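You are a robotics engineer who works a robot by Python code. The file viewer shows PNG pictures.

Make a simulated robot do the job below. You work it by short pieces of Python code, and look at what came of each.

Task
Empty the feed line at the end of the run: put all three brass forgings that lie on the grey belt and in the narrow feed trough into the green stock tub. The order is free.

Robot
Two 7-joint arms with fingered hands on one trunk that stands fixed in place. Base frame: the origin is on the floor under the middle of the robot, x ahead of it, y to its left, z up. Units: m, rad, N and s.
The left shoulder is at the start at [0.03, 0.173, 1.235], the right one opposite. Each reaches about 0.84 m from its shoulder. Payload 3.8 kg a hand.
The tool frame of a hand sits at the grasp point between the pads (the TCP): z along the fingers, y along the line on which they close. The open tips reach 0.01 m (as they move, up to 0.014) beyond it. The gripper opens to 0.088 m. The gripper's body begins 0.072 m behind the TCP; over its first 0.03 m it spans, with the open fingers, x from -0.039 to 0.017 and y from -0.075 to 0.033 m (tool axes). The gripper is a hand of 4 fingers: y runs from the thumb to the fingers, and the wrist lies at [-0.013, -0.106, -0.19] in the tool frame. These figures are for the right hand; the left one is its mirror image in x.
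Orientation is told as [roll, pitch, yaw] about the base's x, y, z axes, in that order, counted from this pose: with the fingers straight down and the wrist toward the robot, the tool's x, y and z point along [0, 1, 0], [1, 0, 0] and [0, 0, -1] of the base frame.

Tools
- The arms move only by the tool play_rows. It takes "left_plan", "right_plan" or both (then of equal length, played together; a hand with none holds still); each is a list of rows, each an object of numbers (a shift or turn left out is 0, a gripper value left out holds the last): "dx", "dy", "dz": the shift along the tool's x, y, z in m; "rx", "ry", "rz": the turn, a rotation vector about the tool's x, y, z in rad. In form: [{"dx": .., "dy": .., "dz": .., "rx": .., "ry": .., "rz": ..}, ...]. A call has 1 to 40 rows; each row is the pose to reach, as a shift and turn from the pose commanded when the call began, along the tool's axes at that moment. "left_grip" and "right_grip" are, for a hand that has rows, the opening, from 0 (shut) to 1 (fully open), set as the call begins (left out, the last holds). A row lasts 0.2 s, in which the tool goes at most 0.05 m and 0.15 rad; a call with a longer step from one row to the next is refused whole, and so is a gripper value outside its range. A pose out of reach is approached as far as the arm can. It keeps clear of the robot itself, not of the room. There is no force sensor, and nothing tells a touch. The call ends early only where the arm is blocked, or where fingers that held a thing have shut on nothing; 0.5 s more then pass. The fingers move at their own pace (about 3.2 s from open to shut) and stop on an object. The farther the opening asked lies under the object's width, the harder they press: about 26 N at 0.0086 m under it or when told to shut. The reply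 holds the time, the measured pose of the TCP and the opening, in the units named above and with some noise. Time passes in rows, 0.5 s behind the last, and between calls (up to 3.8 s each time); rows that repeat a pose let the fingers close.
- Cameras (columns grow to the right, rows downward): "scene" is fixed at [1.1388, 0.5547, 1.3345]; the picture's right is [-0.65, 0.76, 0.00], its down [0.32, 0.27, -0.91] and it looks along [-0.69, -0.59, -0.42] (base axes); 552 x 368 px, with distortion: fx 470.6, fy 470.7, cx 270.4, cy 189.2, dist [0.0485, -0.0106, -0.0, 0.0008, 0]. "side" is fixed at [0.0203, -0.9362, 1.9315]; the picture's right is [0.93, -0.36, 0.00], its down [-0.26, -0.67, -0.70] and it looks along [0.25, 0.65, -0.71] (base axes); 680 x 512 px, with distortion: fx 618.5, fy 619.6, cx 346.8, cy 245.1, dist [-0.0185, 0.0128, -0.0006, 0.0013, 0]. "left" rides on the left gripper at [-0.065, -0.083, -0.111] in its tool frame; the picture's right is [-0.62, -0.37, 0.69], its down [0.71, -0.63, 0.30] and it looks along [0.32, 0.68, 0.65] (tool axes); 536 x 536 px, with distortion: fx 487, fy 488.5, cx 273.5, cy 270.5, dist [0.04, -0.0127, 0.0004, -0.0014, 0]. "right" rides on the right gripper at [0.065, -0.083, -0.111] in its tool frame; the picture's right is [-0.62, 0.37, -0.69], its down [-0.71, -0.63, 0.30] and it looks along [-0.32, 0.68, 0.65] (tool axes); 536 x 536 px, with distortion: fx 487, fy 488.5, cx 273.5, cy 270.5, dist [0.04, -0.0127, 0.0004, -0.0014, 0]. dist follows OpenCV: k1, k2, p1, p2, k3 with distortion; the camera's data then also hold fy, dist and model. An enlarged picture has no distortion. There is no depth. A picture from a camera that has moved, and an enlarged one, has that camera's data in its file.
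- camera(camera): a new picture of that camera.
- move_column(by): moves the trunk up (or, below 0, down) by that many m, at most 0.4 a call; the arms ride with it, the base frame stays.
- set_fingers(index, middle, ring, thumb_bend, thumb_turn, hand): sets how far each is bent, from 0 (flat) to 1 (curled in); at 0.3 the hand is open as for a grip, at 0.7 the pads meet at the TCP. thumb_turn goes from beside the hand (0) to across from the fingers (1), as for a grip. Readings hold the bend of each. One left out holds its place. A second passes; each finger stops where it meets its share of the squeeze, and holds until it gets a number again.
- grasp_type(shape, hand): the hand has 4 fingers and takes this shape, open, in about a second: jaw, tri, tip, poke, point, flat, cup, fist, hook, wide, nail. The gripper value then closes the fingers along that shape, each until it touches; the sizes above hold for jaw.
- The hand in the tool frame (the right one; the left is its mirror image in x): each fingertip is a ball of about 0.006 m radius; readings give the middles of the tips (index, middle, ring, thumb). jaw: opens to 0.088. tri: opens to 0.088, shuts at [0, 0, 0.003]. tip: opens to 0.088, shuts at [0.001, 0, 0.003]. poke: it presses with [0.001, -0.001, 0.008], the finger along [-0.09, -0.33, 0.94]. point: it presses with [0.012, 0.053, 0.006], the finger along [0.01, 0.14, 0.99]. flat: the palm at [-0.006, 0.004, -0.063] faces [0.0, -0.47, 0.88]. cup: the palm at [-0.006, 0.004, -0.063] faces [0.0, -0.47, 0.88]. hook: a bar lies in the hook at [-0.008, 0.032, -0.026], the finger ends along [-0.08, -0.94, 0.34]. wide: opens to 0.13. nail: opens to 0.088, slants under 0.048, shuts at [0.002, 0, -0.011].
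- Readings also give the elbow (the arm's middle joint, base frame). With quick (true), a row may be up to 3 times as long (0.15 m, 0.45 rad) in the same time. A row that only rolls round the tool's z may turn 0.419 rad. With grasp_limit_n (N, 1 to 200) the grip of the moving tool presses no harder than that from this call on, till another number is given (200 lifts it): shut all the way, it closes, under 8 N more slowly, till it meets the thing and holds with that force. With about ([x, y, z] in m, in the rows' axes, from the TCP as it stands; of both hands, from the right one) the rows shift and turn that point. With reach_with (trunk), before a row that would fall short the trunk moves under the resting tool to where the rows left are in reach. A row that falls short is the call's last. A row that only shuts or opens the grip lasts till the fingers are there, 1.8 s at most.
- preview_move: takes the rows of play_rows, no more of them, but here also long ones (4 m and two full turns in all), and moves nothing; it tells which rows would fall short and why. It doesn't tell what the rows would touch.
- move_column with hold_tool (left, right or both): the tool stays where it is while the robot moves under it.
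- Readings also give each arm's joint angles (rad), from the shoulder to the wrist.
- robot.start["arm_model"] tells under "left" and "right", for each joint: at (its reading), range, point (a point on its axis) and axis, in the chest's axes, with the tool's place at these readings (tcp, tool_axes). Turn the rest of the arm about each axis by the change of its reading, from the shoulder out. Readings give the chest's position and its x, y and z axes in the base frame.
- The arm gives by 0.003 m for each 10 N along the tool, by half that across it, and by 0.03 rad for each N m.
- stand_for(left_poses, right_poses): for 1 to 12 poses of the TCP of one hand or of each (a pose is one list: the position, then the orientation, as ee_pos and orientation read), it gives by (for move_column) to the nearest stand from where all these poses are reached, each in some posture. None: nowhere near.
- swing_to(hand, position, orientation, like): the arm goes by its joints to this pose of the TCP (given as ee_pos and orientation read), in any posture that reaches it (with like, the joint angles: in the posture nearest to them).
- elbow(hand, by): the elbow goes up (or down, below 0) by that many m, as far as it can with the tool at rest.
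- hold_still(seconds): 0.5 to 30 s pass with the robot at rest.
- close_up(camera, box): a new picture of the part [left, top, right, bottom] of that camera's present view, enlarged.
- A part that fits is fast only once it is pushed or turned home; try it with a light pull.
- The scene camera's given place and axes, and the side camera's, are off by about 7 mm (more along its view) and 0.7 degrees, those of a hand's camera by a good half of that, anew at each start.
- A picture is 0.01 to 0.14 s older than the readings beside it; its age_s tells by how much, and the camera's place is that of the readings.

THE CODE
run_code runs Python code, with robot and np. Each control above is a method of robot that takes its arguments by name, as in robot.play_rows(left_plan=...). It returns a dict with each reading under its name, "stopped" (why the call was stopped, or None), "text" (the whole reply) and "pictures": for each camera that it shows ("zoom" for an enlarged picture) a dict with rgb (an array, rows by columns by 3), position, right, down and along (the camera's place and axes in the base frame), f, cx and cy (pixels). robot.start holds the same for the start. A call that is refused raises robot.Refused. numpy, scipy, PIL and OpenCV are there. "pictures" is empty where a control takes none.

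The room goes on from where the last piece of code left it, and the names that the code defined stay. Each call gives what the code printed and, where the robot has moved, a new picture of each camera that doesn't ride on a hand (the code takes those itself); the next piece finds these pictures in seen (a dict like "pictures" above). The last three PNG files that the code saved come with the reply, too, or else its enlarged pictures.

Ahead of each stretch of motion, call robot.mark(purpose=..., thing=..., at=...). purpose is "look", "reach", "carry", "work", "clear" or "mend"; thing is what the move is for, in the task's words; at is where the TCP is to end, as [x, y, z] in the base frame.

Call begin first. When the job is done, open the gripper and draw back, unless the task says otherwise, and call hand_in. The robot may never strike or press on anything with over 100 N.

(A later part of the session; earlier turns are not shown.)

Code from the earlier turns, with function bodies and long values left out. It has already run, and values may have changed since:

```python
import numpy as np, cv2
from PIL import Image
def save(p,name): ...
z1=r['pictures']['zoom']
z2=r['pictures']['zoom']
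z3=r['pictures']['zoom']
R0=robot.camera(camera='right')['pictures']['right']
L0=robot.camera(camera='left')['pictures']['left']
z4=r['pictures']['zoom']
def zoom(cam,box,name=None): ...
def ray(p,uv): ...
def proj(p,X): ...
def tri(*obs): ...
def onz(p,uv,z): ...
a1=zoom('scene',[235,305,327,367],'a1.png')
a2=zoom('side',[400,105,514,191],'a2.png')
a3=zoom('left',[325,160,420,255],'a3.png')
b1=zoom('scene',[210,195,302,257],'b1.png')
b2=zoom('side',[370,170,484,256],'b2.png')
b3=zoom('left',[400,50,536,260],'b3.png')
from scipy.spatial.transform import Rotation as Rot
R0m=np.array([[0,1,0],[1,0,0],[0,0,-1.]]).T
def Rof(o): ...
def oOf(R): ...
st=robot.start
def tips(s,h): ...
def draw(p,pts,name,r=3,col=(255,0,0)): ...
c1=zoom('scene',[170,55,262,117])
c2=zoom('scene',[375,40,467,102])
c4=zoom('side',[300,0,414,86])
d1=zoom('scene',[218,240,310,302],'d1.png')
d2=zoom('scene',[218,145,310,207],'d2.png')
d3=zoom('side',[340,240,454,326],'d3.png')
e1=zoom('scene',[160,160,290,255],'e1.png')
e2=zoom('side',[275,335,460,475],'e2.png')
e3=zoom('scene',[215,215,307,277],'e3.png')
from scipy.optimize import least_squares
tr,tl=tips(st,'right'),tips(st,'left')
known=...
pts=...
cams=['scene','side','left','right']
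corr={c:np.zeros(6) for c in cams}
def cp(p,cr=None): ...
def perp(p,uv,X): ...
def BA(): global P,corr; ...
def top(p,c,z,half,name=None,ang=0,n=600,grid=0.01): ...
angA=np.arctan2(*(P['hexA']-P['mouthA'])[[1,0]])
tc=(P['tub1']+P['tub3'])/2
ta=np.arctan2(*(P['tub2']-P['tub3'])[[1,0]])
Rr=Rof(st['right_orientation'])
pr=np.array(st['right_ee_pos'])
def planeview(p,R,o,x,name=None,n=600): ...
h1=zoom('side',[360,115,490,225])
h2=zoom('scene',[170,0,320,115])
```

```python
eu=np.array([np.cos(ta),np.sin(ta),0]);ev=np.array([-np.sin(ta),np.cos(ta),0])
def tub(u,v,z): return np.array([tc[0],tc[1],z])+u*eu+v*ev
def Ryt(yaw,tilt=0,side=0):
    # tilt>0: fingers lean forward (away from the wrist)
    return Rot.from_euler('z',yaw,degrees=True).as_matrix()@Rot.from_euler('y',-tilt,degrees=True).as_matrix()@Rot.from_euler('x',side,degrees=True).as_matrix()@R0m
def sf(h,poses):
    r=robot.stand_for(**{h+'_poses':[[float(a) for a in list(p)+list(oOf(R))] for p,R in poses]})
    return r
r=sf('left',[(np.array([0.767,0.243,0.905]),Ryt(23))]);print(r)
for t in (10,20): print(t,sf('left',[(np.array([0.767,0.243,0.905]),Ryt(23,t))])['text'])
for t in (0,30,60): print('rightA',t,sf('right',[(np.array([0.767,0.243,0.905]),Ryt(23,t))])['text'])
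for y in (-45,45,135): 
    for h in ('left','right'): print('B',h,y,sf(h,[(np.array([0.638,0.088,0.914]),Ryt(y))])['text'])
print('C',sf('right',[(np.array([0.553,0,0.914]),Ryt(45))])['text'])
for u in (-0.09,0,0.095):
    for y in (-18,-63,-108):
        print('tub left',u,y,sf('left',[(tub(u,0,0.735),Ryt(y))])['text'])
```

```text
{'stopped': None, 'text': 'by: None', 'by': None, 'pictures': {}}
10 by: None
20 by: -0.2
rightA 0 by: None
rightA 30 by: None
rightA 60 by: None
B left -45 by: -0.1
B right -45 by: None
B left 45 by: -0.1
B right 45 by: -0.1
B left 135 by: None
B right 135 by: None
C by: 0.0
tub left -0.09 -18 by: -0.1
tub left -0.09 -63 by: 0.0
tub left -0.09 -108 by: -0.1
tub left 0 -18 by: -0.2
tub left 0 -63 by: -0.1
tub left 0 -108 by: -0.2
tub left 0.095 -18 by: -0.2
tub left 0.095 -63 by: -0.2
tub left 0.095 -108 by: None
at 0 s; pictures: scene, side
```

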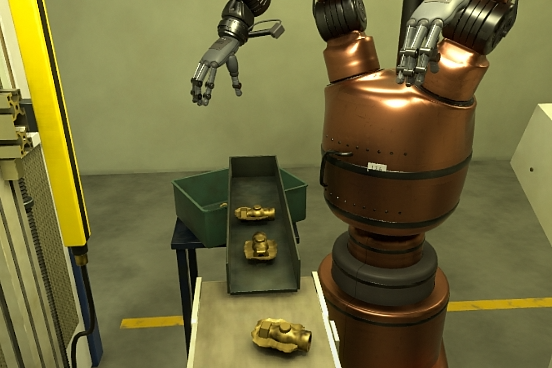

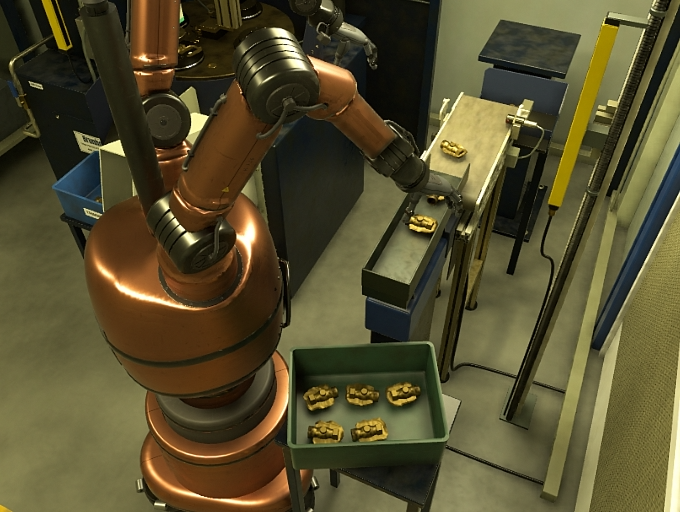

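```python
AM=st['arm_model']
def fk(h,q,chest=np.array([0,0,1.2347])):
    m=AM[h];R=np.eye(3);t=np.zeros(3);pts_=[]
    for i in range(7):
        p=np.array(m['point'][i]);a=np.array(m['axis'][i]);a=a/np.linalg.norm(a)
        pts_.append(R@p+t+chest)
        Ri=Rot.from_rotvec(a*(q[i]-m['at'][i])).as_matrix()
        t=t+R@(p-Ri@p);R=R@Ri
    return R@np.array(m['tcp'])+t+chest,R@np.array(m['tool_axes']).T,np.array(pts_)
for e in (0.035,0.2,0.3,0.4,0.5,0.6,0.8,1.0):
    q=list(AM['left']['at']);q[3]=e;pp=fk('left',q)[2];print(e,np.linalg.norm(pp[5]-pp[1]))
cur={'left':(np.array([0.48,0.26,1.2035]),Rof([0,0,0.003])),'right':(np.array([0.4814,-0.157,1.1095]),Rof([0,0,0.003]))}
def row(h,p,R,base=None):
    p0,Rc=base or cur[h]; d=Rc.T@(np.array(p)-p0); r=Rot.from_matrix(Rc.T@R).as_rotvec()
    return dict(zip(('dx','dy','dz','rx','ry','rz'),map(float,list(d)+list(r))))
def wrist(h,p,R): return np.array(p)+R@np.array([-0.013 if h=='right' else 0.013,-0.106,-0.19])
def pv(h,poses): return robot.preview_move(**{h+'_plan':[row(h,p,R) for p,R in poses]})
for t in (0,5,8,10,12,15):
    p=np.array([0.767,0.243,0.905+0.17]);R=Ryt(23,t)
    print(t,np.linalg.norm(wrist('left',p,R)-[0.03,0.173,1.235]),pv('left',[(p,R)])['text'])
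```

```text
0.035 0.6211893152891399
0.2 0.6240346244230416
0.3 0.6236963655456632
0.4 0.6218016207171887
0.5 0.6183551481334675
0.6 0.6133656034875457
0.8 0.5988112763932626
1.0 0.5782848317850855
0 0.6363492112665562 left hand would fall short: row 1 (row 1: the arm is stretched; short by 0.013 m and 0.017 rad; no clear posture reaches the last pose from here; it does with the tool turned by [0.209, -0.489, 0.0] rad about the base axes; with reach_with the robot looks for a place from which the rows are in reach)
left fingertips at the last pose, as now bent (base frame): [[0.814, 0.257, 1.073], [0.81, 0.27, 1.072], [0.804, 0.283, 1.075], [0.721, 0.223, 1.074]]
5 0.6207439553418459 every row is in reach
left fingertips at the last pose, as now bent (base frame): [[0.814, 0.257, 1.077], [0.81, 0.27, 1.076], [0.804, 0.283, 1.079], [0.721, 0.223, 1.07]]
8 0.6118693011768904 every row is in reach
left fingertips at the last pose, as now bent (base frame): [[0.814, 0.257, 1.08], [0.809, 0.27, 1.079], [0.804, 0.283, 1.082], [0.722, 0.223, 1.067]]
10 0.6061819312202502 every row is in reach
left fingertips at the last pose, as now bent (base frame): [[0.814, 0.257, 1.081], [0.809, 0.27, 1.081], [0.803, 0.283, 1.084], [0.722, 0.223, 1.065]]
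12 0.6006921512172133 every row is in reach
left fingertips at the last pose, as now bent (base frame): [[0.813, 0.257, 1.083], [0.809, 0.27, 1.082], [0.803, 0.283, 1.085], [0.722, 0.223, 1.063]]
15 0.5928547213706182 every row is in reach
left fingertips at the last pose, as now bent (base frame): [[0.813, 0.256, 1.086], [0.809, 0.27, 1.085], [0.802, 0.282, 1.088], [0.723, 0.224, 1.061]]
at 0 s; pictures: scene, side
```

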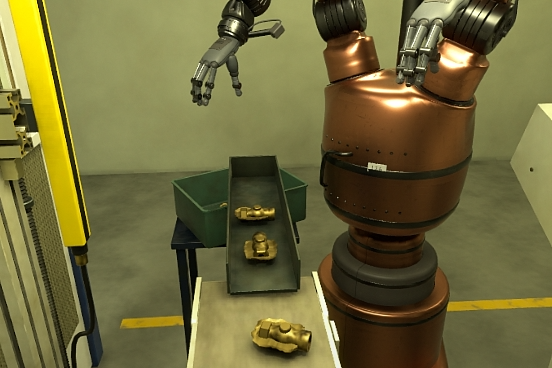

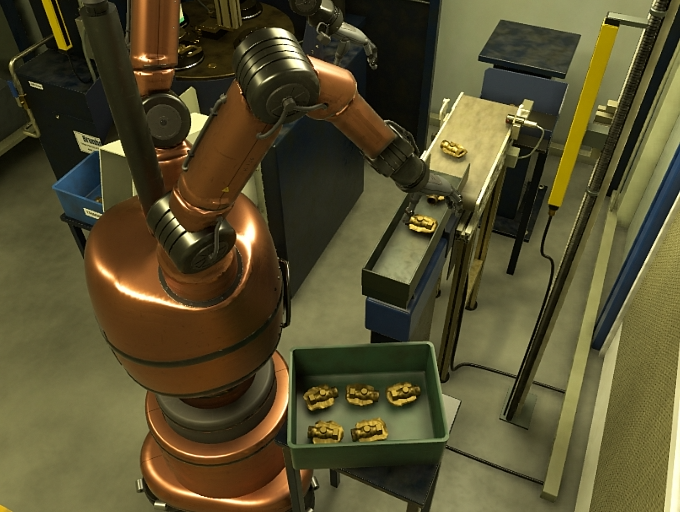

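```python
S0=dict(st['pictures']['scene'],cam='scene');D0=dict(st['pictures']['side'],cam='side')
def support(p,uv):
    o,v=ray(cp(p),uv);s=-(o[:2]@v[:2])/(v[:2]@v[:2]);X=o+s*v;return X,np.linalg.norm(X[:2])
for uv in [(326,90),(324,140),(319,175),(324,200),(330,215),(472,120),(472,170),(460,215)]: print(uv,support(S0,uv))
g1=zoom('side',[60,150,480,512]);g1['cam']='side'
th=np.linspace(0,2*np.pi,60)
ring=lambda a,b,z,x0=0:np.stack([x0+a*np.cos(th),b*np.sin(th),0*th+z],1)
draw(cp(g1),np.vstack([ring(.15,.18,1.0)]),'g1.png',r=2)
g2=zoom('scene',[160,60,552,368]);g2['cam']='scene'
draw(cp(g2),np.vstack([ring(.15,.18,1.0)]),'g2.png',r=2)
g3=zoom('side',[330,250,480,365],'g3.png');g3['cam']='side'
```

```text
(326, 90) (array([ 0.1069, -0.1557,  1.0604]), np.float64(0.18891413553177355))
(324, 140) (array([ 0.1067, -0.1555,  0.9227]), np.float64(0.18858237230998443))
(319, 175) (array([ 0.1137, -0.1629,  0.8185]), np.float64(0.1986236412254018))
(324, 200) (array([ 0.1018, -0.1502,  0.7391]), np.float64(0.18143264213177032))
(330, 215) (array([ 0.0888, -0.1355,  0.6896]), np.float64(0.16195787473946172))
(472, 120) (array([-0.0549,  0.1727,  1.0018]), np.float64(0.18116894576080725))
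(472, 170) (array([-0.058 ,  0.1933,  0.8725]), np.float64(0.2017954404488085))
(460, 215) (array([-0.0567,  0.184 ,  0.7395]), np.float64(0.19254447968571595))
at 0 s; pictures: g1.png, g2.png, g3.png
```

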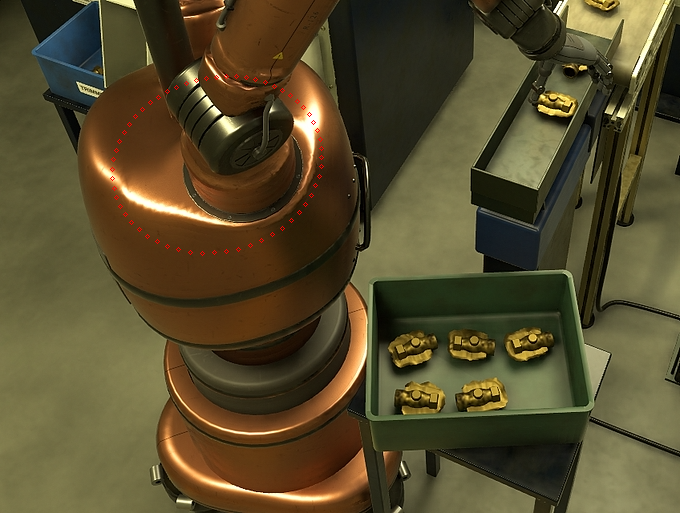

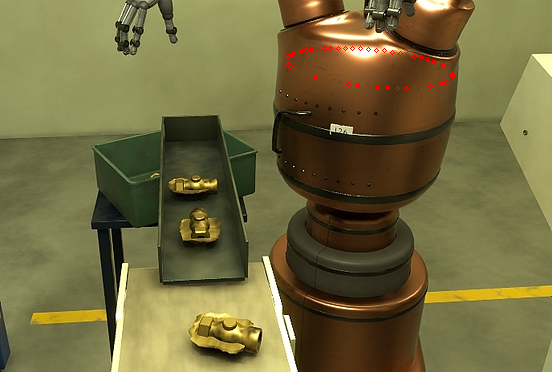

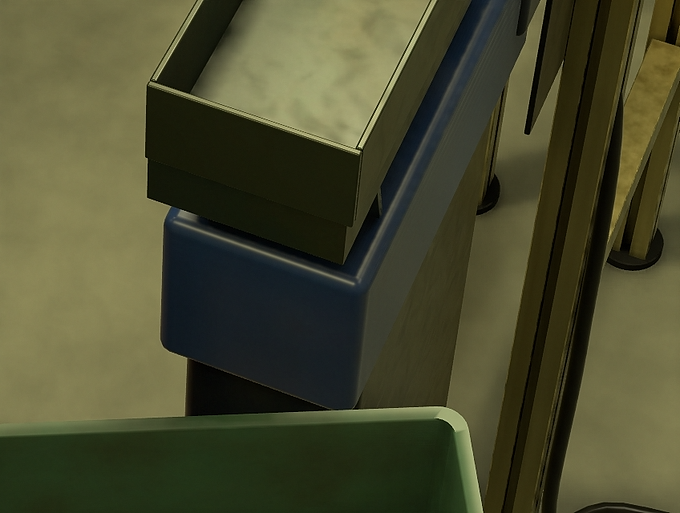

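```python
from scipy.interpolate import PchipInterpolator
cur={h:(np.array(st[h+'_ee_pos']),Rof(st[h+'_orientation'])) for h in ('left','right')}
last=st
def path(h,wps,v=0.04,w=0.12,nmin=3):
    p0,Rc=cur[h]
    K=[np.r_[p0,0,0,0]]+[np.r_[p,Rot.from_matrix(Rc.T@R).as_rotvec()] for p,R in wps]
    K=np.array(K); d=np.diff(K,axis=0)
    L=np.maximum(np.maximum(np.linalg.norm(d[:,:3],axis=1)/v,np.linalg.norm(d[:,3:],axis=1)/w),1e-4)
    s=np.r_[0,np.cumsum(L)]; f=PchipInterpolator(s,K)
    D=f(np.linspace(0,s[-1],600)); d=np.diff(D,axis=0)
    c=np.r_[0,np.cumsum(np.maximum(np.linalg.norm(d[:,:3],axis=1)/v,np.linalg.norm(d[:,3:],axis=1)/w)+1e-9)]
    n=max(nmin,int(np.ceil(c[-1]+2)))
    sp=np.array([min(1,(i+1)/3,(n-i)/3) for i in range(n)]); tt=np.cumsum(sp)/sp.sum()*c[-1]
    Q=np.stack([np.interp(tt,c,D[:,k]) for k in range(6)],1)
    return [(q[:3],Rc@Rot.from_rotvec(q[3:]).as_matrix()) for q in Q]
def rep(r,h):
    global last; last=r
    print('t',r['time_s'],'stopped',r['stopped'],'pos',r[h+'_ee_pos'],'err',np.array(r[h+'_ee_pos'])-cur[h][0],'rot err',Rot.from_matrix(Rof(r[h+'_orientation'])@cur[h][1].T).as_rotvec(),'open',r[h+'_opening'])
    print('  tips',r[h+'_fingertips'],'bend',r[h+'_bend']); print('  q',r[h+'_joint angles'],'elbow',r[h+'_elbow'],'chest',r['chest position'])
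def play(h,poses,grip=None,**kw):
    a={h+'_plan':[row(h,p,R) for p,R in poses]}
    if grip is not None: a[h+'_grip']=grip
    r=robot.play_rows(**a,**kw); cur[h]=(np.array(poses[-1][0]),poses[-1][1]); rep(r,h)
    if r['stopped'] or 'short' in r['text']: print(r['text'])
    return r
def mark(purpose,thing,at): robot.mark(purpose=purpose,thing=thing,at=[round(float(a),4) for a in at])
def shot(cam,name=None):
    p=robot.camera(camera=cam)['pictures'][cam];p['cam']=cam
    if name: save(p,name)
    return p
def zoom(cam,box,name=None):
    p=robot.close_up(camera=cam,box=[int(round(b)) for b in box])['pictures']['zoom'];p['cam']=cam
    if name: save(p,name)
    return p
es=np.array([1,1,0])/2**.5; et=np.array([-1,1,0])/2**.5; ez=np.array([0,0,1.])
gC=P['bossC']-0.002*et; gC[2]=0.9056+0.0125
ps=path('right',[(np.array([gC[0],gC[1],1.109]),Ryt(45))])
print(len(ps),pv('right',ps)['text'])
mark('reach','crosswise brass forging in the feed trough',gC)
r=play('right',ps,grip=0.83)
r=robot.move_column(by=-0.12)
for h in cur: cur[h]=(cur[h][0]-0.12*ez,cur[h][1])
rep(r,'right');rep(r,'left')
R1=shot('right'); draw(cp(R1),np.array([P[k] for k in ('bossC','hexC','bossB','hexB','bossA','wn0','wf0','ff0')]),'r1.png')
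```

```text
9 every row is in reach
right fingertips at the last pose, as now bent (base frame): [[0.583, 0.038, 1.108], [0.593, 0.029, 1.107], [0.603, 0.019, 1.11], [0.516, -0.035, 1.109]]
t 2.3 stopped None pos [0.5509, -0.0011, 1.1082] err [-0.0005 -0.0014 -0.0008] rot err [ 0.     -0.      0.0006] open 0.0747
  tips [[0.005, 0.043, 0.003], [-0.0089, 0.0436, 0.0029], [-0.0228, 0.043, -0.0005], [-0.0003, -0.0444, 0.003]] bend [0.37, 0.37, 0.36, 0.36, 0.98]
  q [0.176, 0.789, 0.579, 1.679, -0.927, 0.431, 0.089] elbow [0.2772, -0.2653, 1.4194] chest [0.0005, -0.0005, 1.2348]
t 4.3 stopped None pos [0.5502, -0.0017, 0.9893] err [-0.0012 -0.002   0.0003] rot err [ 0.0028 -0.0014 -0.0024] open 0.0747
  tips [[0.005, 0.043, 0.003], [-0.0089, 0.0436, 0.0029], [-0.0228, 0.043, -0.0005], [-0.0003, -0.0444, 0.003]] bend [0.37, 0.37, 0.36, 0.36, 0.98]
  q [0.178, 0.789, 0.583, 1.681, -0.93, 0.433, 0.093] elbow [0.2819, -0.2695, 1.3019] chest [0.0002, -0.0011, 1.1152]
t 4.3 stopped None pos [0.4801, 0.2592, 1.0838] err [ 0.0005 -0.001   0.    ] rot err [0. 0. 0.] open 0.0877
  tips [[-0.0045, 0.0491, 0.0016], [0.0093, 0.0495, 0.0037], [0.023, 0.0499, 0.0002], [0.0, -0.0498, 0.0008]] bend [0.3, 0.3, 0.3, 0.3, 0.97]
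  q [0.051, 0.131, -0.063, 2.016, -0.606, 0.358, 0.276] elbow [0.1074, 0.2872, 1.409] chest [0.0002, -0.0011, 1.1152]
at 4 s; pictures: scene, side, r1.png
```

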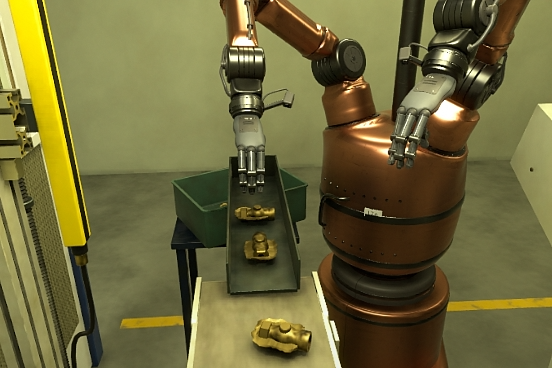

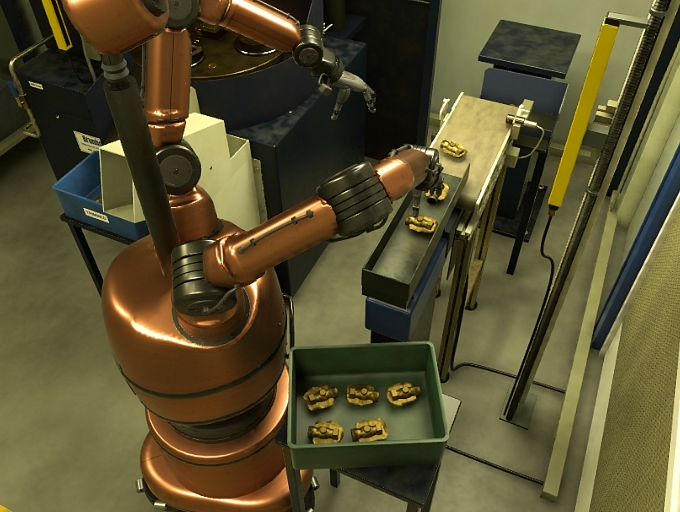

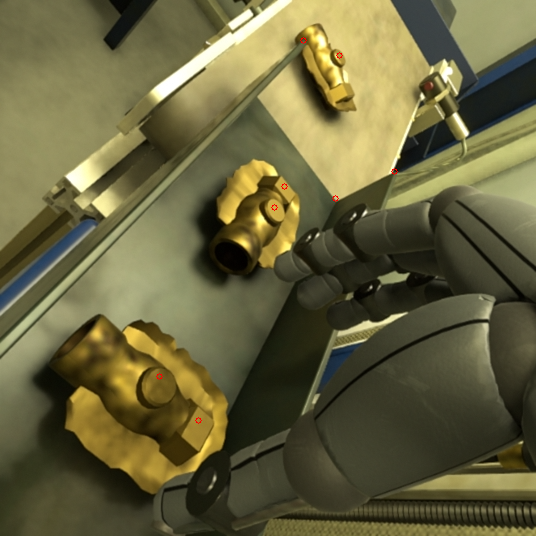

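```python
k1=zoom('right',[40,300,240,500],'k1.png');k2=zoom('right',[190,145,330,285],'k2.png');k3=zoom('right',[250,10,420,180],'k3.png')
print(k1['position'],R1['position'])
```

```text
[ 0.4441 -0.0137  1.1014] [ 0.4441 -0.0137  1.1014]
at 4 s; pictures: k1.png, k2.png, k3.png
```

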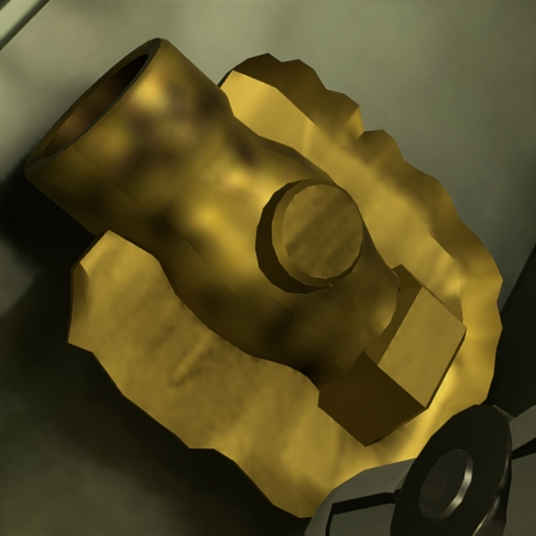

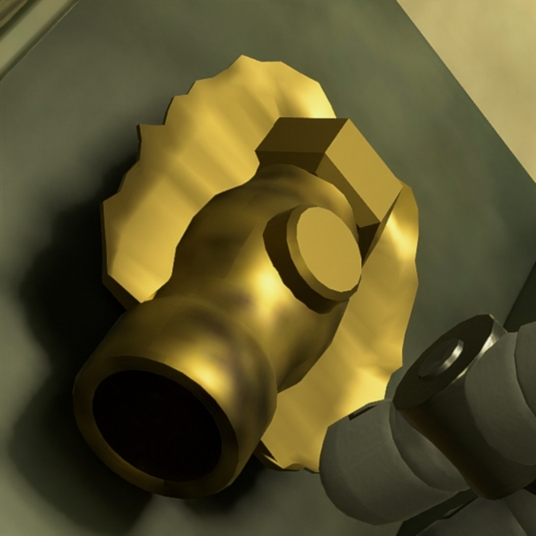

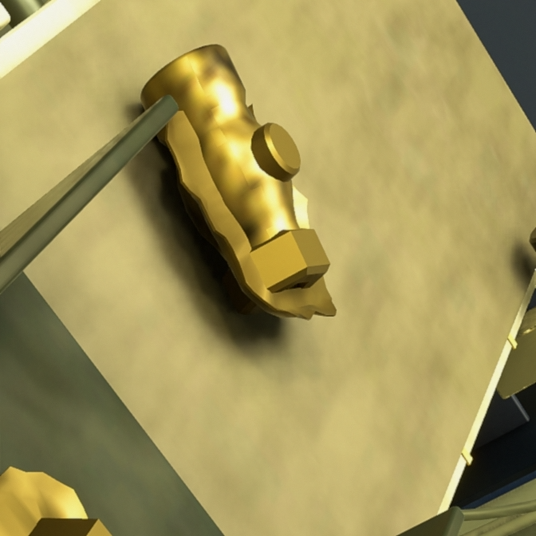

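```python
pts['bossC'].append((k1,(324,231)));pts['hexC'].append((k1,(420,345)))
pts['bossB']=[(e3,(268,140)),(k2,(329,250))];pts['hexB']=[(e3,(274,205)),(k2,(364,170))];pts['mouthB']=[(b2,(368,185)),(k2,(157,425))]
pts['bossA'].append((k3,(284,149)));pts['hexA'].append((k3,(310,247)));pts['wn0'].append((k3,(171,101)))
BA()
for k in P: print(k,'s,t',round(P[k]@es,4),round(P[k]@et,4))
Image.fromarray(np.hstack([top(k1,P['bossC'],P['bossC'][2]-0.016,0.06,ang=-np.pi/4,n=480),top(k2,P['bossB'],P['bossB'][2]-0.016,0.06,ang=np.pi/4,n=480),top(e3,P['bossB'],P['bossB'][2]-0.016,0.06,ang=np.pi/4,n=480)])).save('t1.png')
tc=(P['tub1']+P['tub3'])/2; ta=np.arctan2(*(P['tub2']-P['tub3'])[[1,0]]);eu=np.array([np.cos(ta),np.sin(ta),0]);ev=np.array([-np.sin(ta),np.cos(ta),0]);print(tc,np.degrees(ta))
print('table corner',tri((cp(e1),(65,326)),(cp(z3),(570,213))))
OLD=[]
for b,h in zip([(177,209),(328,204),(479,198),(178,345),(337,341)],[(134,228),(285,205),(437,212),(224,355),(381,337)]):
    b=onz(cp(e2),b,0.734)-tc;h=onz(cp(e2),h,0.729)-tc
    OLD.append((b@eu,b@ev,np.arctan2((h-b)@ev,(h-b)@eu)));print(OLD[-1], proj(cp(b1),h+tc))
print(tri((cp(b1),(89,57)),(cp(e2),(381,337))),tri((cp(b1),(89,57)),(cp(e2),(224,355))))
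```

```text
12.07591798498494 {'scene': array([-0.0016, -0.0019,  0.0033,  0.0043, -0.0104,  0.0069]), 'side': array([-0.001 ,  0.0018, -0.0121,  0.0013, -0.0083, -0.0021]), 'left': array([ 0.0039, -0.0023, -0.0002,  0.0046,  0.0046,  0.0004]), 'right': array([-0.0005,  0.0005,  0.0026,  0.0005, -0.0007,  0.0017])}
bossA [0.7652 0.2467 0.9261] [0.0004, 0.0007, 0.0003, 0.0003]
hexA [0.7755 0.2231 0.9208] [0.0006, 0.0003, 0.0003, 0.0002]
flA [0.7742 0.273  0.9153] [0.0009, 0.0002, 0.001]
flA2 [0.7412 0.2597 0.9155] [0.0001, 0.0001]
mouthA [0.7527 0.2769 0.9088] [0.0001, 0.0001]
wn0 [0.6689 0.1941 0.9569] [0.0002, 0.0, 0.0001, 0.0002]
wf0 [0.7446 0.1204 0.9568] [0.0002, 0.0002, 0.0001]
wn1 [ 0.3556 -0.1187  0.9569] [0.0, 0.0]
wf1 [ 0.4316 -0.1939  0.9573] [0.0, 0.0]
ff0 [0.7428 0.122  0.9057] [0.0002, 0.0002]
bossC [0.55   0.0001 0.936 ] [0.0005, 0.0004, 0.0008]
hexC [ 0.5684 -0.0183  0.9307] [0.0002, 0.0004, 0.0003]
tub1 [ 0.3974 -0.4707  0.8074] [0.0007, 0.0007]
tub2 [ 0.4668 -0.2559  0.8089] [0.0, 0.0]
tub3 [ 0.1742 -0.161   0.8098] [0.0001, 0.0001]
bossB [0.6355 0.0847 0.936 ] [0.0001, 0.0001]
hexB [0.6535 0.1032 0.9306] [0.0001, 0.0001]
mouthB [0.612  0.0619 0.9199] [0.0002, 0.0002]
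bossA s,t 0.7155 -0.3666
hexA s,t 0.7061 -0.3906
flA s,t 0.7405 -0.3544
flA2 s,t 0.7077 -0.3405
mouthA s,t 0.7281 -0.3364
wn0 s,t 0.6102 -0.3357
wf0 s,t 0.6117 -0.4414
wn1 s,t 0.1675 -0.3354
wf1 s,t 0.168 -0.4423
ff0 s,t 0.6115 -0.439
bossC s,t 0.389 -0.3888
hexC s,t 0.389 -0.4148
tub1 s,t -0.0518 -0.6138
tub2 s,t 0.1492 -0.511
tub3 s,t 0.0093 -0.237
bossB s,t 0.5092 -0.3895
hexB s,t 0.5351 -0.3892
mouthB s,t 0.4765 -0.389
[ 0.2858 -0.3158  0.8086] -17.952134187659667
table corner (array([ 0.5066, -0.3526,  0.6996]), [0.0001, 0.0001])
(np.float64(-0.08900142931560034), np.float64(0.046886799528843906), np.float64(-2.8185365087630196)) [[424.7497  53.0015]]
(np.float64(0.0025919434227397896), np.float64(0.046024008215391106), np.float64(3.0051621294377164)) [[271.8277 108.065 ]]
(np.float64(0.09452372744371947), np.float64(0.04584888175213344), np.float64(-2.9345111474747587)) [[ 86.3494 149.3335]]
(np.float64(-0.0899572722939937), np.float64(-0.04249978855598211), np.float64(-0.1824673450817815)) [[247.2382  13.8967]]
(np.float64(0.002026067586348819), np.float64(-0.04428839893056975), np.float64(0.15149680451980851)) [[88.9782 62.147 ]]
(array([ 0.2993, -0.3637,  0.7312]), [0.0002, 0.0002]) (array([ 0.2428, -0.3654,  0.7208]), [0.041, 0.041])
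at 4 s; pictures: t1.png
```

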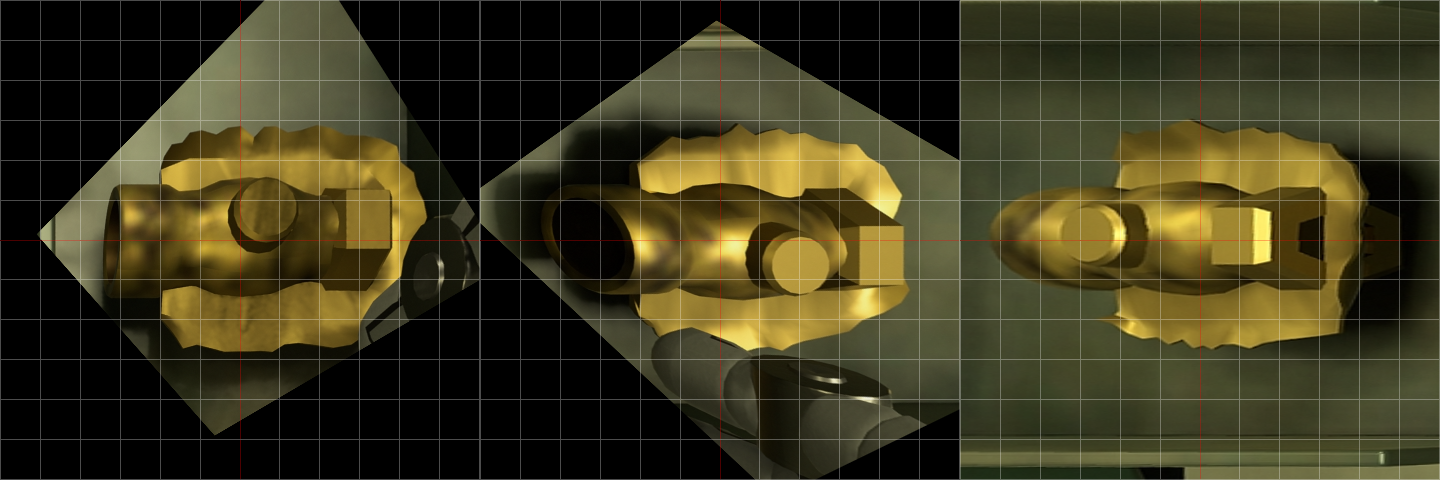

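```python
def sync(h,r=None):
    r=r or last; cur[h]=(np.array(r[h+'_ee_pos']),Rof(r[h+'_orientation']))
sync('right');sync('left')
gC=P['bossC']-0.002*et; gC[2]=0.9057+0.0135
r=play('right',path('right',[(gC,Ryt(45))],v=0.022))
if np.linalg.norm(np.array(r['right_ee_pos'])-gC)<0.003 and not r['stopped']:
    r=play('right',[cur['right']],grip=0.0)
shot('right','r1.png');zoom('scene',[200,150,320,270],'z1.png')
```

```text
t 5.8 stopped None pos [0.5518, -0.0005, 0.9185] err [ 0.0004  0.0008 -0.0007] rot err [ 0.0028 -0.0014 -0.0024] open 0.0747
  tips [[0.005, 0.043, 0.003], [-0.0089, 0.0436, 0.0029], [-0.0228, 0.043, -0.0005], [-0.0003, -0.0444, 0.003]] bend [0.37, 0.37, 0.36, 0.36, 0.98]
  q [0.112, 0.892, 0.405, 1.691, -1.037, 0.255, 0.183] elbow [0.3024, -0.2474, 1.2754] chest [0.0004, -0.0011, 1.1151]
t 8.6 stopped stopped in row 1 (right hand): the held thing left the tool; the commanded pose is now the measured one pos [0.5507, 0.0028, 0.9159] err [-0.0007  0.0041 -0.0033] rot err [0.0007 0.0021 0.0016] open 0.0093
  tips [[0.0033, 0.0034, 0.001], [-0.0078, 0.005, 0.0022], [-0.0238, 0.0136, -0.0015], [0.0004, 0.0, -0.0034]] bend [0.72, 0.71, 0.65, 0.66, 1.0]
  q [0.105, 0.894, 0.398, 1.695, -1.038, 0.25, 0.188] elbow [0.3012, -0.2496, 1.2739] chest [0.0004, -0.0008, 1.1151]
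time_s: 8.6
left_ee_pos: [0.481, 0.2601, 1.0819]
left_orientation: [0.0, 0.0, 0.004]
left_opening: 0.0877
left_shape: jaw
left_bend: [0.3, 0.3, 0.3, 0.3, 0.97]
left_fingertips: [[-0.0045, 0.0491, 0.0016], [0.0093, 0.0495, 0.0037], [0.023, 0.0499, 0.0002], [0.0, -0.0498, 0.0008]]
left_joint angles: [0.051, 0.133, -0.063, 2.016, -0.607, 0.356, 0.278]
left_elbow: [0.1074, 0.2872, 1.409]
right_ee_pos: [0.5507, 0.0028, 0.9159]
right_orientation: [0.002, 0.001, 0.787]
right_opening: 0.0093
right_shape: jaw
right_bend: [0.72, 0.71, 0.65, 0.66, 1.0]
right_fingertips: [[0.0033, 0.0034, 0.001], [-0.0078, 0.005, 0.0022], [-0.0238, 0.0136, -0.0015], [0.0004, 0.0, -0.0034]]
right_joint angles: [0.105, 0.894, 0.398, 1.695, -1.038, 0.25, 0.188]
right_elbow: [0.3012, -0.2496, 1.2739]
right joints allow a turn about the tool's z of: [2.793, -1.571]
trunk travel left (down, up): [-0.122, 0.468]
chest position: [0.0004, -0.0008, 1.1151]
chest axes: [[1.0, -0.0001, -0.0004], [0.0001, 1.0, -0.0003], [0.0004, 0.0003, 1.0]]
stopped in row 1 (right hand): the held thing left the tool; the commanded pose is now the measured one
at 9 s; pictures: scene, side, r1.png, z1.png
```

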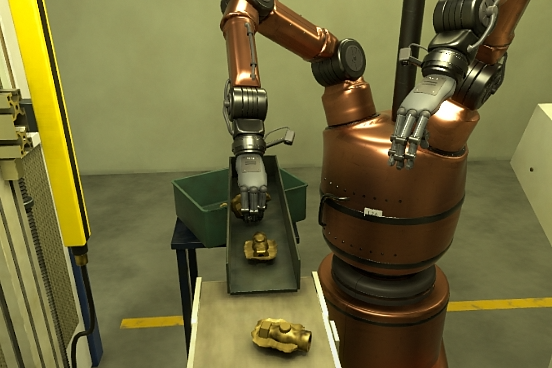

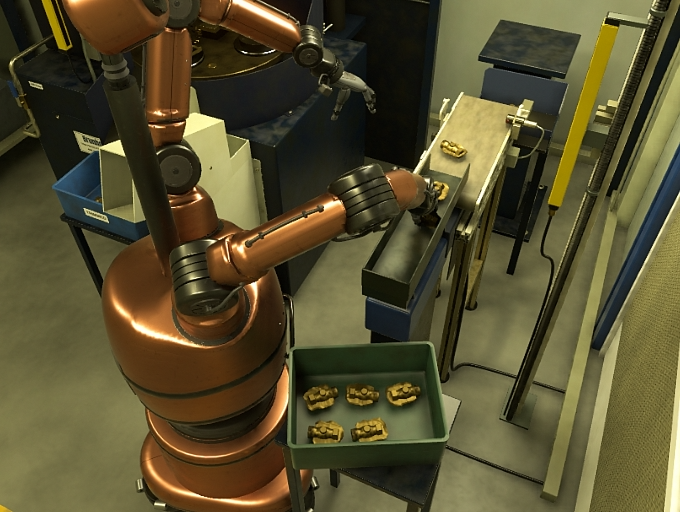

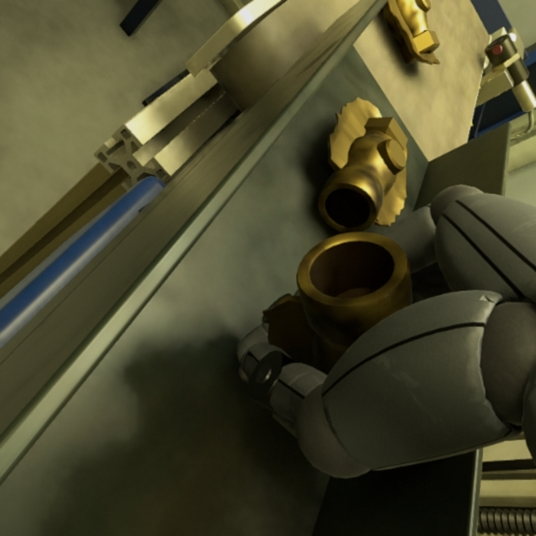

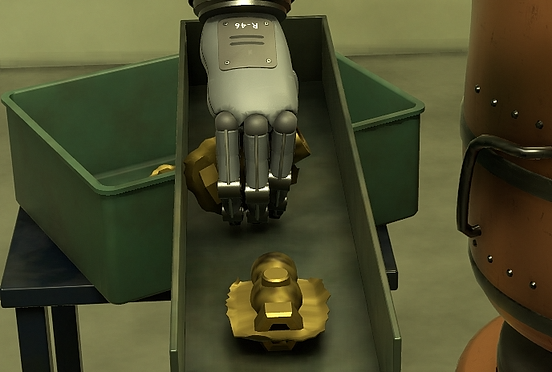

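```python
sync('right')
def bright(p,name,g=0.55):
    Image.fromarray((255*(np.asarray(p['rgb'])/255.)**g).astype('uint8')).save(name)
m1=zoom('scene',[205,175,297,237]);bright(m1,'m1.png')
m2=zoom('right',[220,180,480,440]);bright(m2,'m2.png')
m3=zoom('side',[370,170,484,256]);bright(m3,'m3.png')
L1=shot('left')
print(proj(cp(L1),gC))
```

```text
[[836.4605 -62.0313]]
at 9 s; pictures: m1.png, m2.png, m3.png
```

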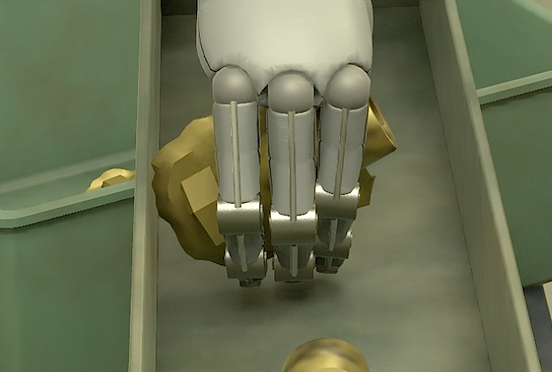

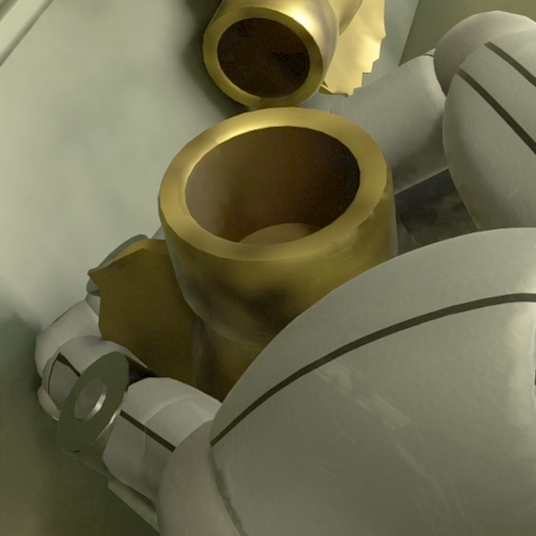

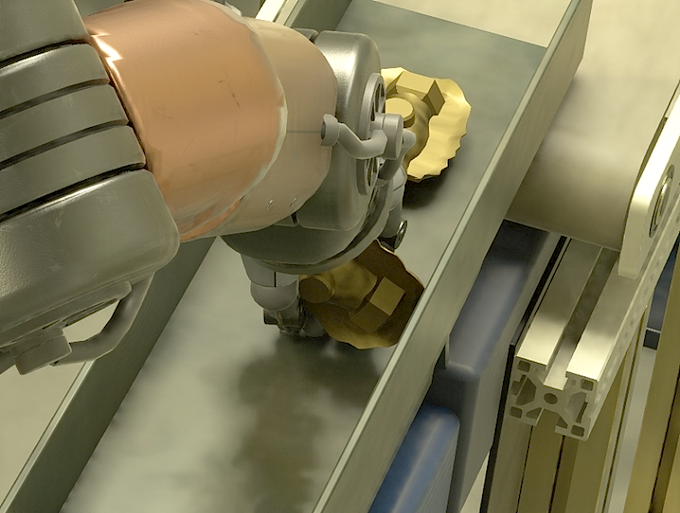

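```python
def intool(h,X): return (np.atleast_2d(X)-cur[h][0])@cur[h][1]
mo,e=tri((cp(m1),(383,126)),(cp(m2),(273,183)));print(mo,e,intool('right',mo))
ML={'mouth':[-0.0327,0,0],'boss':[0,0,0.016],'hex':[0.026,0,0.011],'hexb':[0.026,0,-0.011],'end':[0.044,0,0],'c':[0.003,0,0],'f1':[0.005,0.028,0],'f2':[0.005,-0.028,0]}
def fitpose(obs,p0,R0_):
    def f(x):
        R=Rot.from_rotvec(x[3:]).as_matrix()@R0_
        return np.concatenate([perp(cp(p),uv,x[:3]+R@np.array(ML[k])) for p,uv,k in obs])*1000
    s=least_squares(f,np.r_[p0,0,0,0]);print('res mm',s.fun);return s.x[:3],Rot.from_rotvec(s.x[3:]).as_matrix()@R0_
Ri=np.stack([-et,np.cross(-es,-et),-es],1)
pC,RC=fitpose([(m1,(383,126),'mouth'),(m2,(273,183),'mouth'),(m3,(314,289),'boss'),(m3,(370,317),'hex')],gC+0.02*ez,Ri)
for k in ML:
    X=pC+RC@np.array(ML[k]);print(k,intool('right',X),'t',round(X@et,4),'z',round(X[2],4),proj(cp(m1),X))
print(cur['right'][1].T@RC)
```

```text
[0.541  0.0202 0.9617] [0.0021, 0.0021] [[ 0.0193  0.0054 -0.0458]]
res mm [-1.8675 -0.8705 -1.5547 -1.4594  0.0504  0.0645  0.0104  0.0138]
mouth [[ 0.0194  0.0054 -0.0458]] t -0.3682 z 0.9617 [[377.0385 123.2617]]
boss [[-0.0089 -0.0076 -0.0269]] t -0.3964 z 0.9428 [[286.5787 163.3062]]
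hex [[-0.0309 -0.0004 -0.0141]] t -0.4184 z 0.93 [[219.1757 212.4517]]
hexb [[-0.0304  0.0214 -0.0168]] t -0.4178 z 0.9327 [[221.7443 236.318 ]]
end [[-0.046   0.0121 -0.0062]] t -0.4334 z 0.922 [[172.7735 254.9855]]
c [[-0.0111  0.0085 -0.0274]] t -0.3985 z 0.9432 [[281.5945 184.8104]]
f1 [[-0.0274  0.0061 -0.05  ]] t -0.4149 z 0.9659 [[226.5079 118.017 ]]
f2 [[ 0.0019  0.0113 -0.0026]] t -0.3855 z 0.9185 [[325.099 257.168]]
[[-0.8519 -0.5231 -0.0264]
 [ 0.0872 -0.0919 -0.9919]
 [ 0.5165 -0.8473  0.1239]]
at 9 s; pictures: none, as the robot has not moved
```

```python
slot=tub(0.095,-0.045,0.722)
mark('carry','brass forging from the feed trough to the green stock tub',slot)
p0=cur['right'][0].copy()
r=play('right',path('right',[(p0+0.002*et+0.025*ez,Ryt(45))],v=0.01),grip=0.0)
m4=zoom('right',[220,180,480,440]);bright(m4,'m2.png')
m5=zoom('scene',[205,165,297,227]);bright(m5,'m1.png')
m6=zoom('side',[370,170,484,256]);bright(m6,'m3.png')
```

```text
t 10.1 stopped None pos [0.5496, 0.0023, 0.9422] err [ 0.0003 -0.0019  0.0013] rot err [0.0021 0.0007 0.0016] open 0.0
  tips [[0.0051, 0.0001, 0.0029], [-0.0097, -0.0004, 0.0017], [-0.022, 0.0083, -0.0005], [-0.0013, -0.001, -0.0011]] bend [0.71, 0.72, 0.7, 0.68, 1.0]
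  q [0.124, 0.852, 0.457, 1.7, -0.995, 0.309, 0.155] elbow [0.2935, -0.2536, 1.2882] chest [0.0004, -0.001, 1.1151]
at 10 s; pictures: scene, side, m2.png, m1.png, m3.png
```

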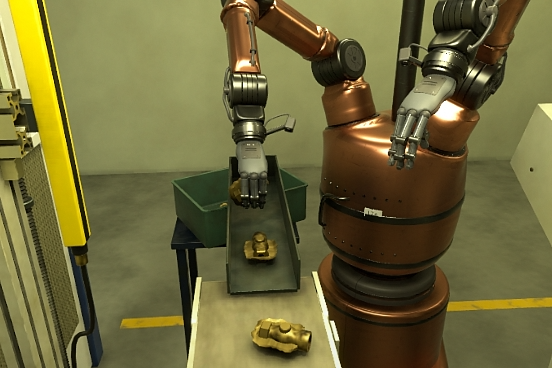

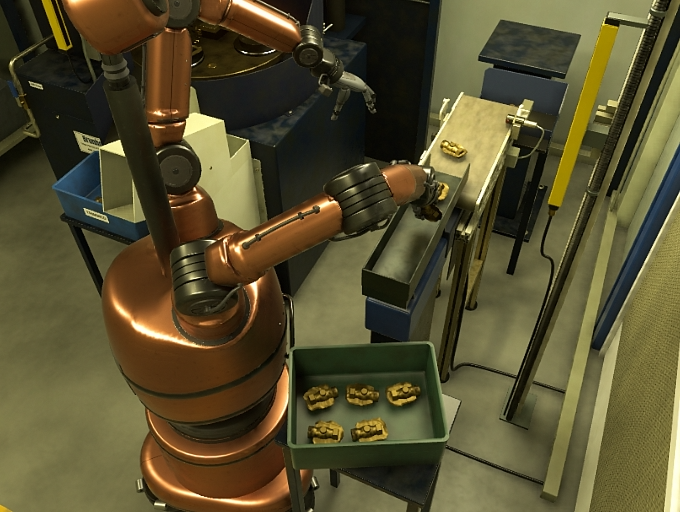

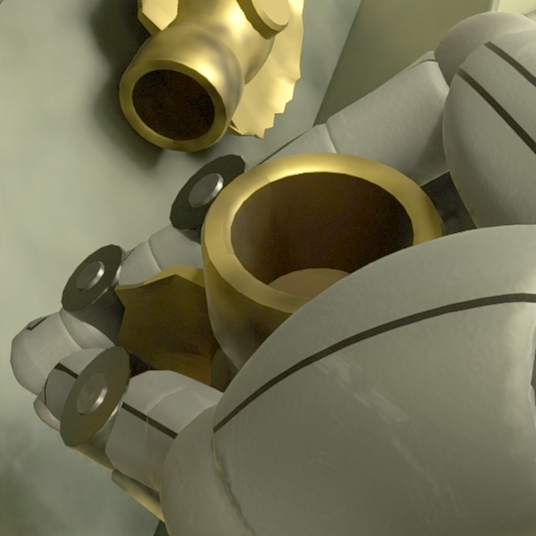

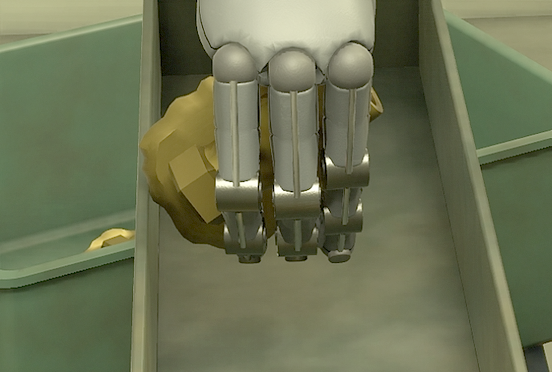

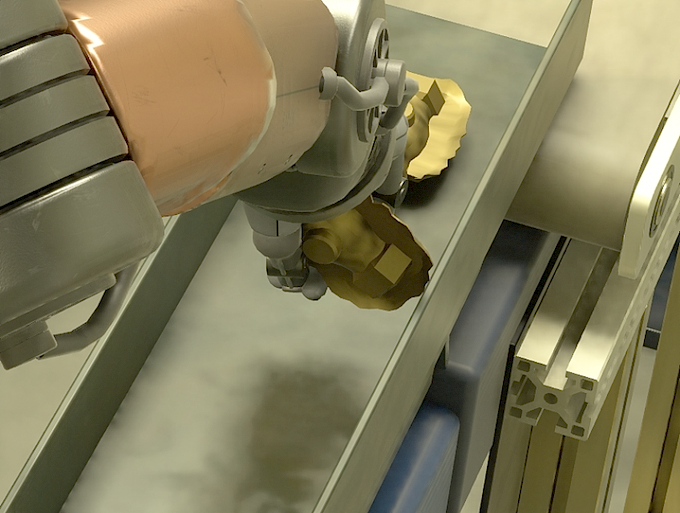

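```python
sync('right')
pC,RC=fitpose([(m5,(367,95),'mouth'),(m4,(322,235),'mouth'),(m6,(319,249),'boss'),(m6,(393,264),'hex'),(m5,(206,197),'hexb')],pC+0.025*ez,RC)
for k in ML:
    X=pC+RC@np.array(ML[k]);print(k,intool('right',X),'t',round(X@et,4),'z',round(X[2],4),proj(cp(m5),X))
print(cur['right'][1].T@RC)
m7=zoom('side',[405,190,462,233]);bright(m7,'m3.png')
```

```text
res mm [-1.8638 -1.2711 -2.8757 -1.0025  2.5935 -1.1082 -2.723   0.0819 -0.8108
 -0.0748]
mouth [[ 0.0148  0.0001 -0.0482]] t -0.3723 z 0.9904 [[361.0085  90.9393]]
boss [[-0.0119 -0.0059 -0.0241]] t -0.399 z 0.9663 [[276.6449 157.3068]]
hex [[-0.034   0.0046 -0.014 ]] t -0.421 z 0.9561 [[207.9025 203.4892]]
hexb [[-0.0351  0.0235 -0.0252]] t -0.4222 z 0.9674 [[203.3587 196.8115]]
end [[-0.0497  0.0184 -0.0109]] t -0.4367 z 0.953 [[157.7412 233.8916]]
c [[-0.0152  0.0086 -0.0308]] t -0.4023 z 0.973 [[266.6951 157.2673]]
f1 [[-0.032  -0.0037 -0.0497]] t -0.4191 z 0.9918 [[209.4341  87.7026]]
f2 [[-0.0018  0.0218 -0.01  ]] t -0.3888 z 0.9522 [[313.6623 234.7139]]
[[-0.8404 -0.5395  0.052 ]
 [ 0.2387 -0.4546 -0.8581]
 [ 0.4866 -0.7087  0.5109]]
at 10 s; pictures: m3.png
```

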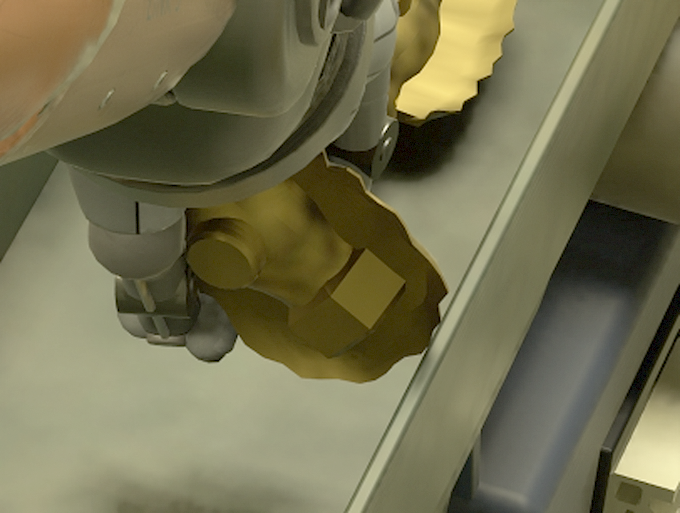

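```python
ML['hexs']=[0.026,0.0098,0.0056]
pC,RC=fitpose([(m5,(367,95),'mouth'),(m4,(322,235),'mouth'),(m7,(220,262),'boss'),(m7,(330,323),'hex'),(m7,(367,289),'hexs'),(m5,(206,197),'hexb')],pC,RC)
for k in ML:
    X=pC+RC@np.array(ML[k]);print(k,intool('right',X),'t',round(X@et,4),'z',round(X[2],4),proj(cp(m5),X))
print(cur['right'][1].T@RC)
```

```text
res mm [-1.5478 -1.9953 -2.1662 -1.7834 -0.3995  0.0776  0.1649  0.1604  0.2451
 -0.1002 -0.8296  0.6361]
mouth [[ 0.0151  0.0005 -0.0491]] t -0.372 z 0.9914 [[362.024  88.595]]
boss [[-0.0109 -0.0135 -0.0278]] t -0.398 z 0.97 [[278.6536 136.6444]]
hex [[-0.0332 -0.0074 -0.0149]] t -0.4202 z 0.957 [[209.9048 184.5662]]
hexb [[-0.0353  0.0139 -0.0199]] t -0.4223 z 0.9621 [[203.3284 199.1207]]
end [[-0.0494  0.0041 -0.0077]] t -0.4364 z 0.9498 [[159.5529 223.0301]]
c [[-0.0149  0.0022 -0.0298]] t -0.402 z 0.972 [[267.2111 151.5481]]
f1 [[-0.0316 -0.0046 -0.0514]] t -0.4187 z 0.9936 [[210.6757  81.3506]]
f2 [[-0.0016  0.0091 -0.0061]] t -0.3886 z 0.9483 [[312.7216 228.0969]]
hexs [[-0.039  -0.0046 -0.024 ]] t -0.426 z 0.9662 [[190.5164 162.6432]]
[[-0.8399 -0.5345  0.0942]
 [ 0.0465 -0.2439 -0.9687]
 [ 0.5408 -0.8092  0.2297]]
at 10 s; pictures: none, as the robot has not moved
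```

```python
pS=0.386*es-0.381*et+(0.9057+0.0155)*ez
mark('mend','crosswise brass forging in the feed trough',pS)
r=play('right',path('right',[(pS,Ryt(45,-24))],v=0.008,w=0.1))
if not r['stopped']:
    n=14; ps=[]
    for i in range(n):
        a=(i+1)/n; tl_=-24*min(1,(1-a)/0.7); yf=0.006+0.0135*0.2*(i+1)+0.004
        z=max(0.9057+0.0155,0.9057+0.0125+yf*np.sin(np.radians(-tl_)))
        ps.append((np.r_[pS[:2],z],Ryt(45,tl_)))
    r=play('right',ps,grip=0.9)
n1=shot('right','r1.png');n2=zoom('scene',[205,175,297,237]);bright(n2,'m1.png');n3=zoom('side',[370,170,484,256]);bright(n3,'m3.png')
```

```text
t 12.0 stopped None pos [0.5421, 0.0041, 0.9207] err [-0.0003  0.0006 -0.0005] rot err [-0.002  -0.0032  0.0022] open 0.0
  tips [[0.0051, -0.0014, 0.0033], [-0.0091, -0.0023, 0.002], [-0.0233, 0.0062, -0.0006], [-0.0008, -0.0007, 0.0005]] bend [0.71, 0.72, 0.7, 0.69, 1.0]
  q [-0.021, 1.044, 0.468, 1.342, -0.855, 0.88, 0.019] elbow [0.3242, -0.1968, 1.2481] chest [0.0005, -0.001, 1.1151]
t 15.2 stopped None pos [0.5431, 0.0037, 0.9207] err [ 0.0007  0.0002 -0.0005] rot err [-0.0042 -0.0028 -0.0024] open 0.0798
  tips [[0.0054, 0.0466, 0.0031], [-0.0094, 0.046, 0.0042], [-0.0228, 0.046, 0.0002], [-0.0005, -0.0462, 0.003]] bend [0.34, 0.34, 0.34, 0.33, 0.98]
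  q [0.063, 0.859, 0.351, 1.735, -1.042, 0.218, 0.229] elbow [0.2918, -0.2385, 1.29] chest [0.0002, -0.0011, 1.1151]
at 15 s; pictures: scene, side, r1.png, m1.png, m3.png
```

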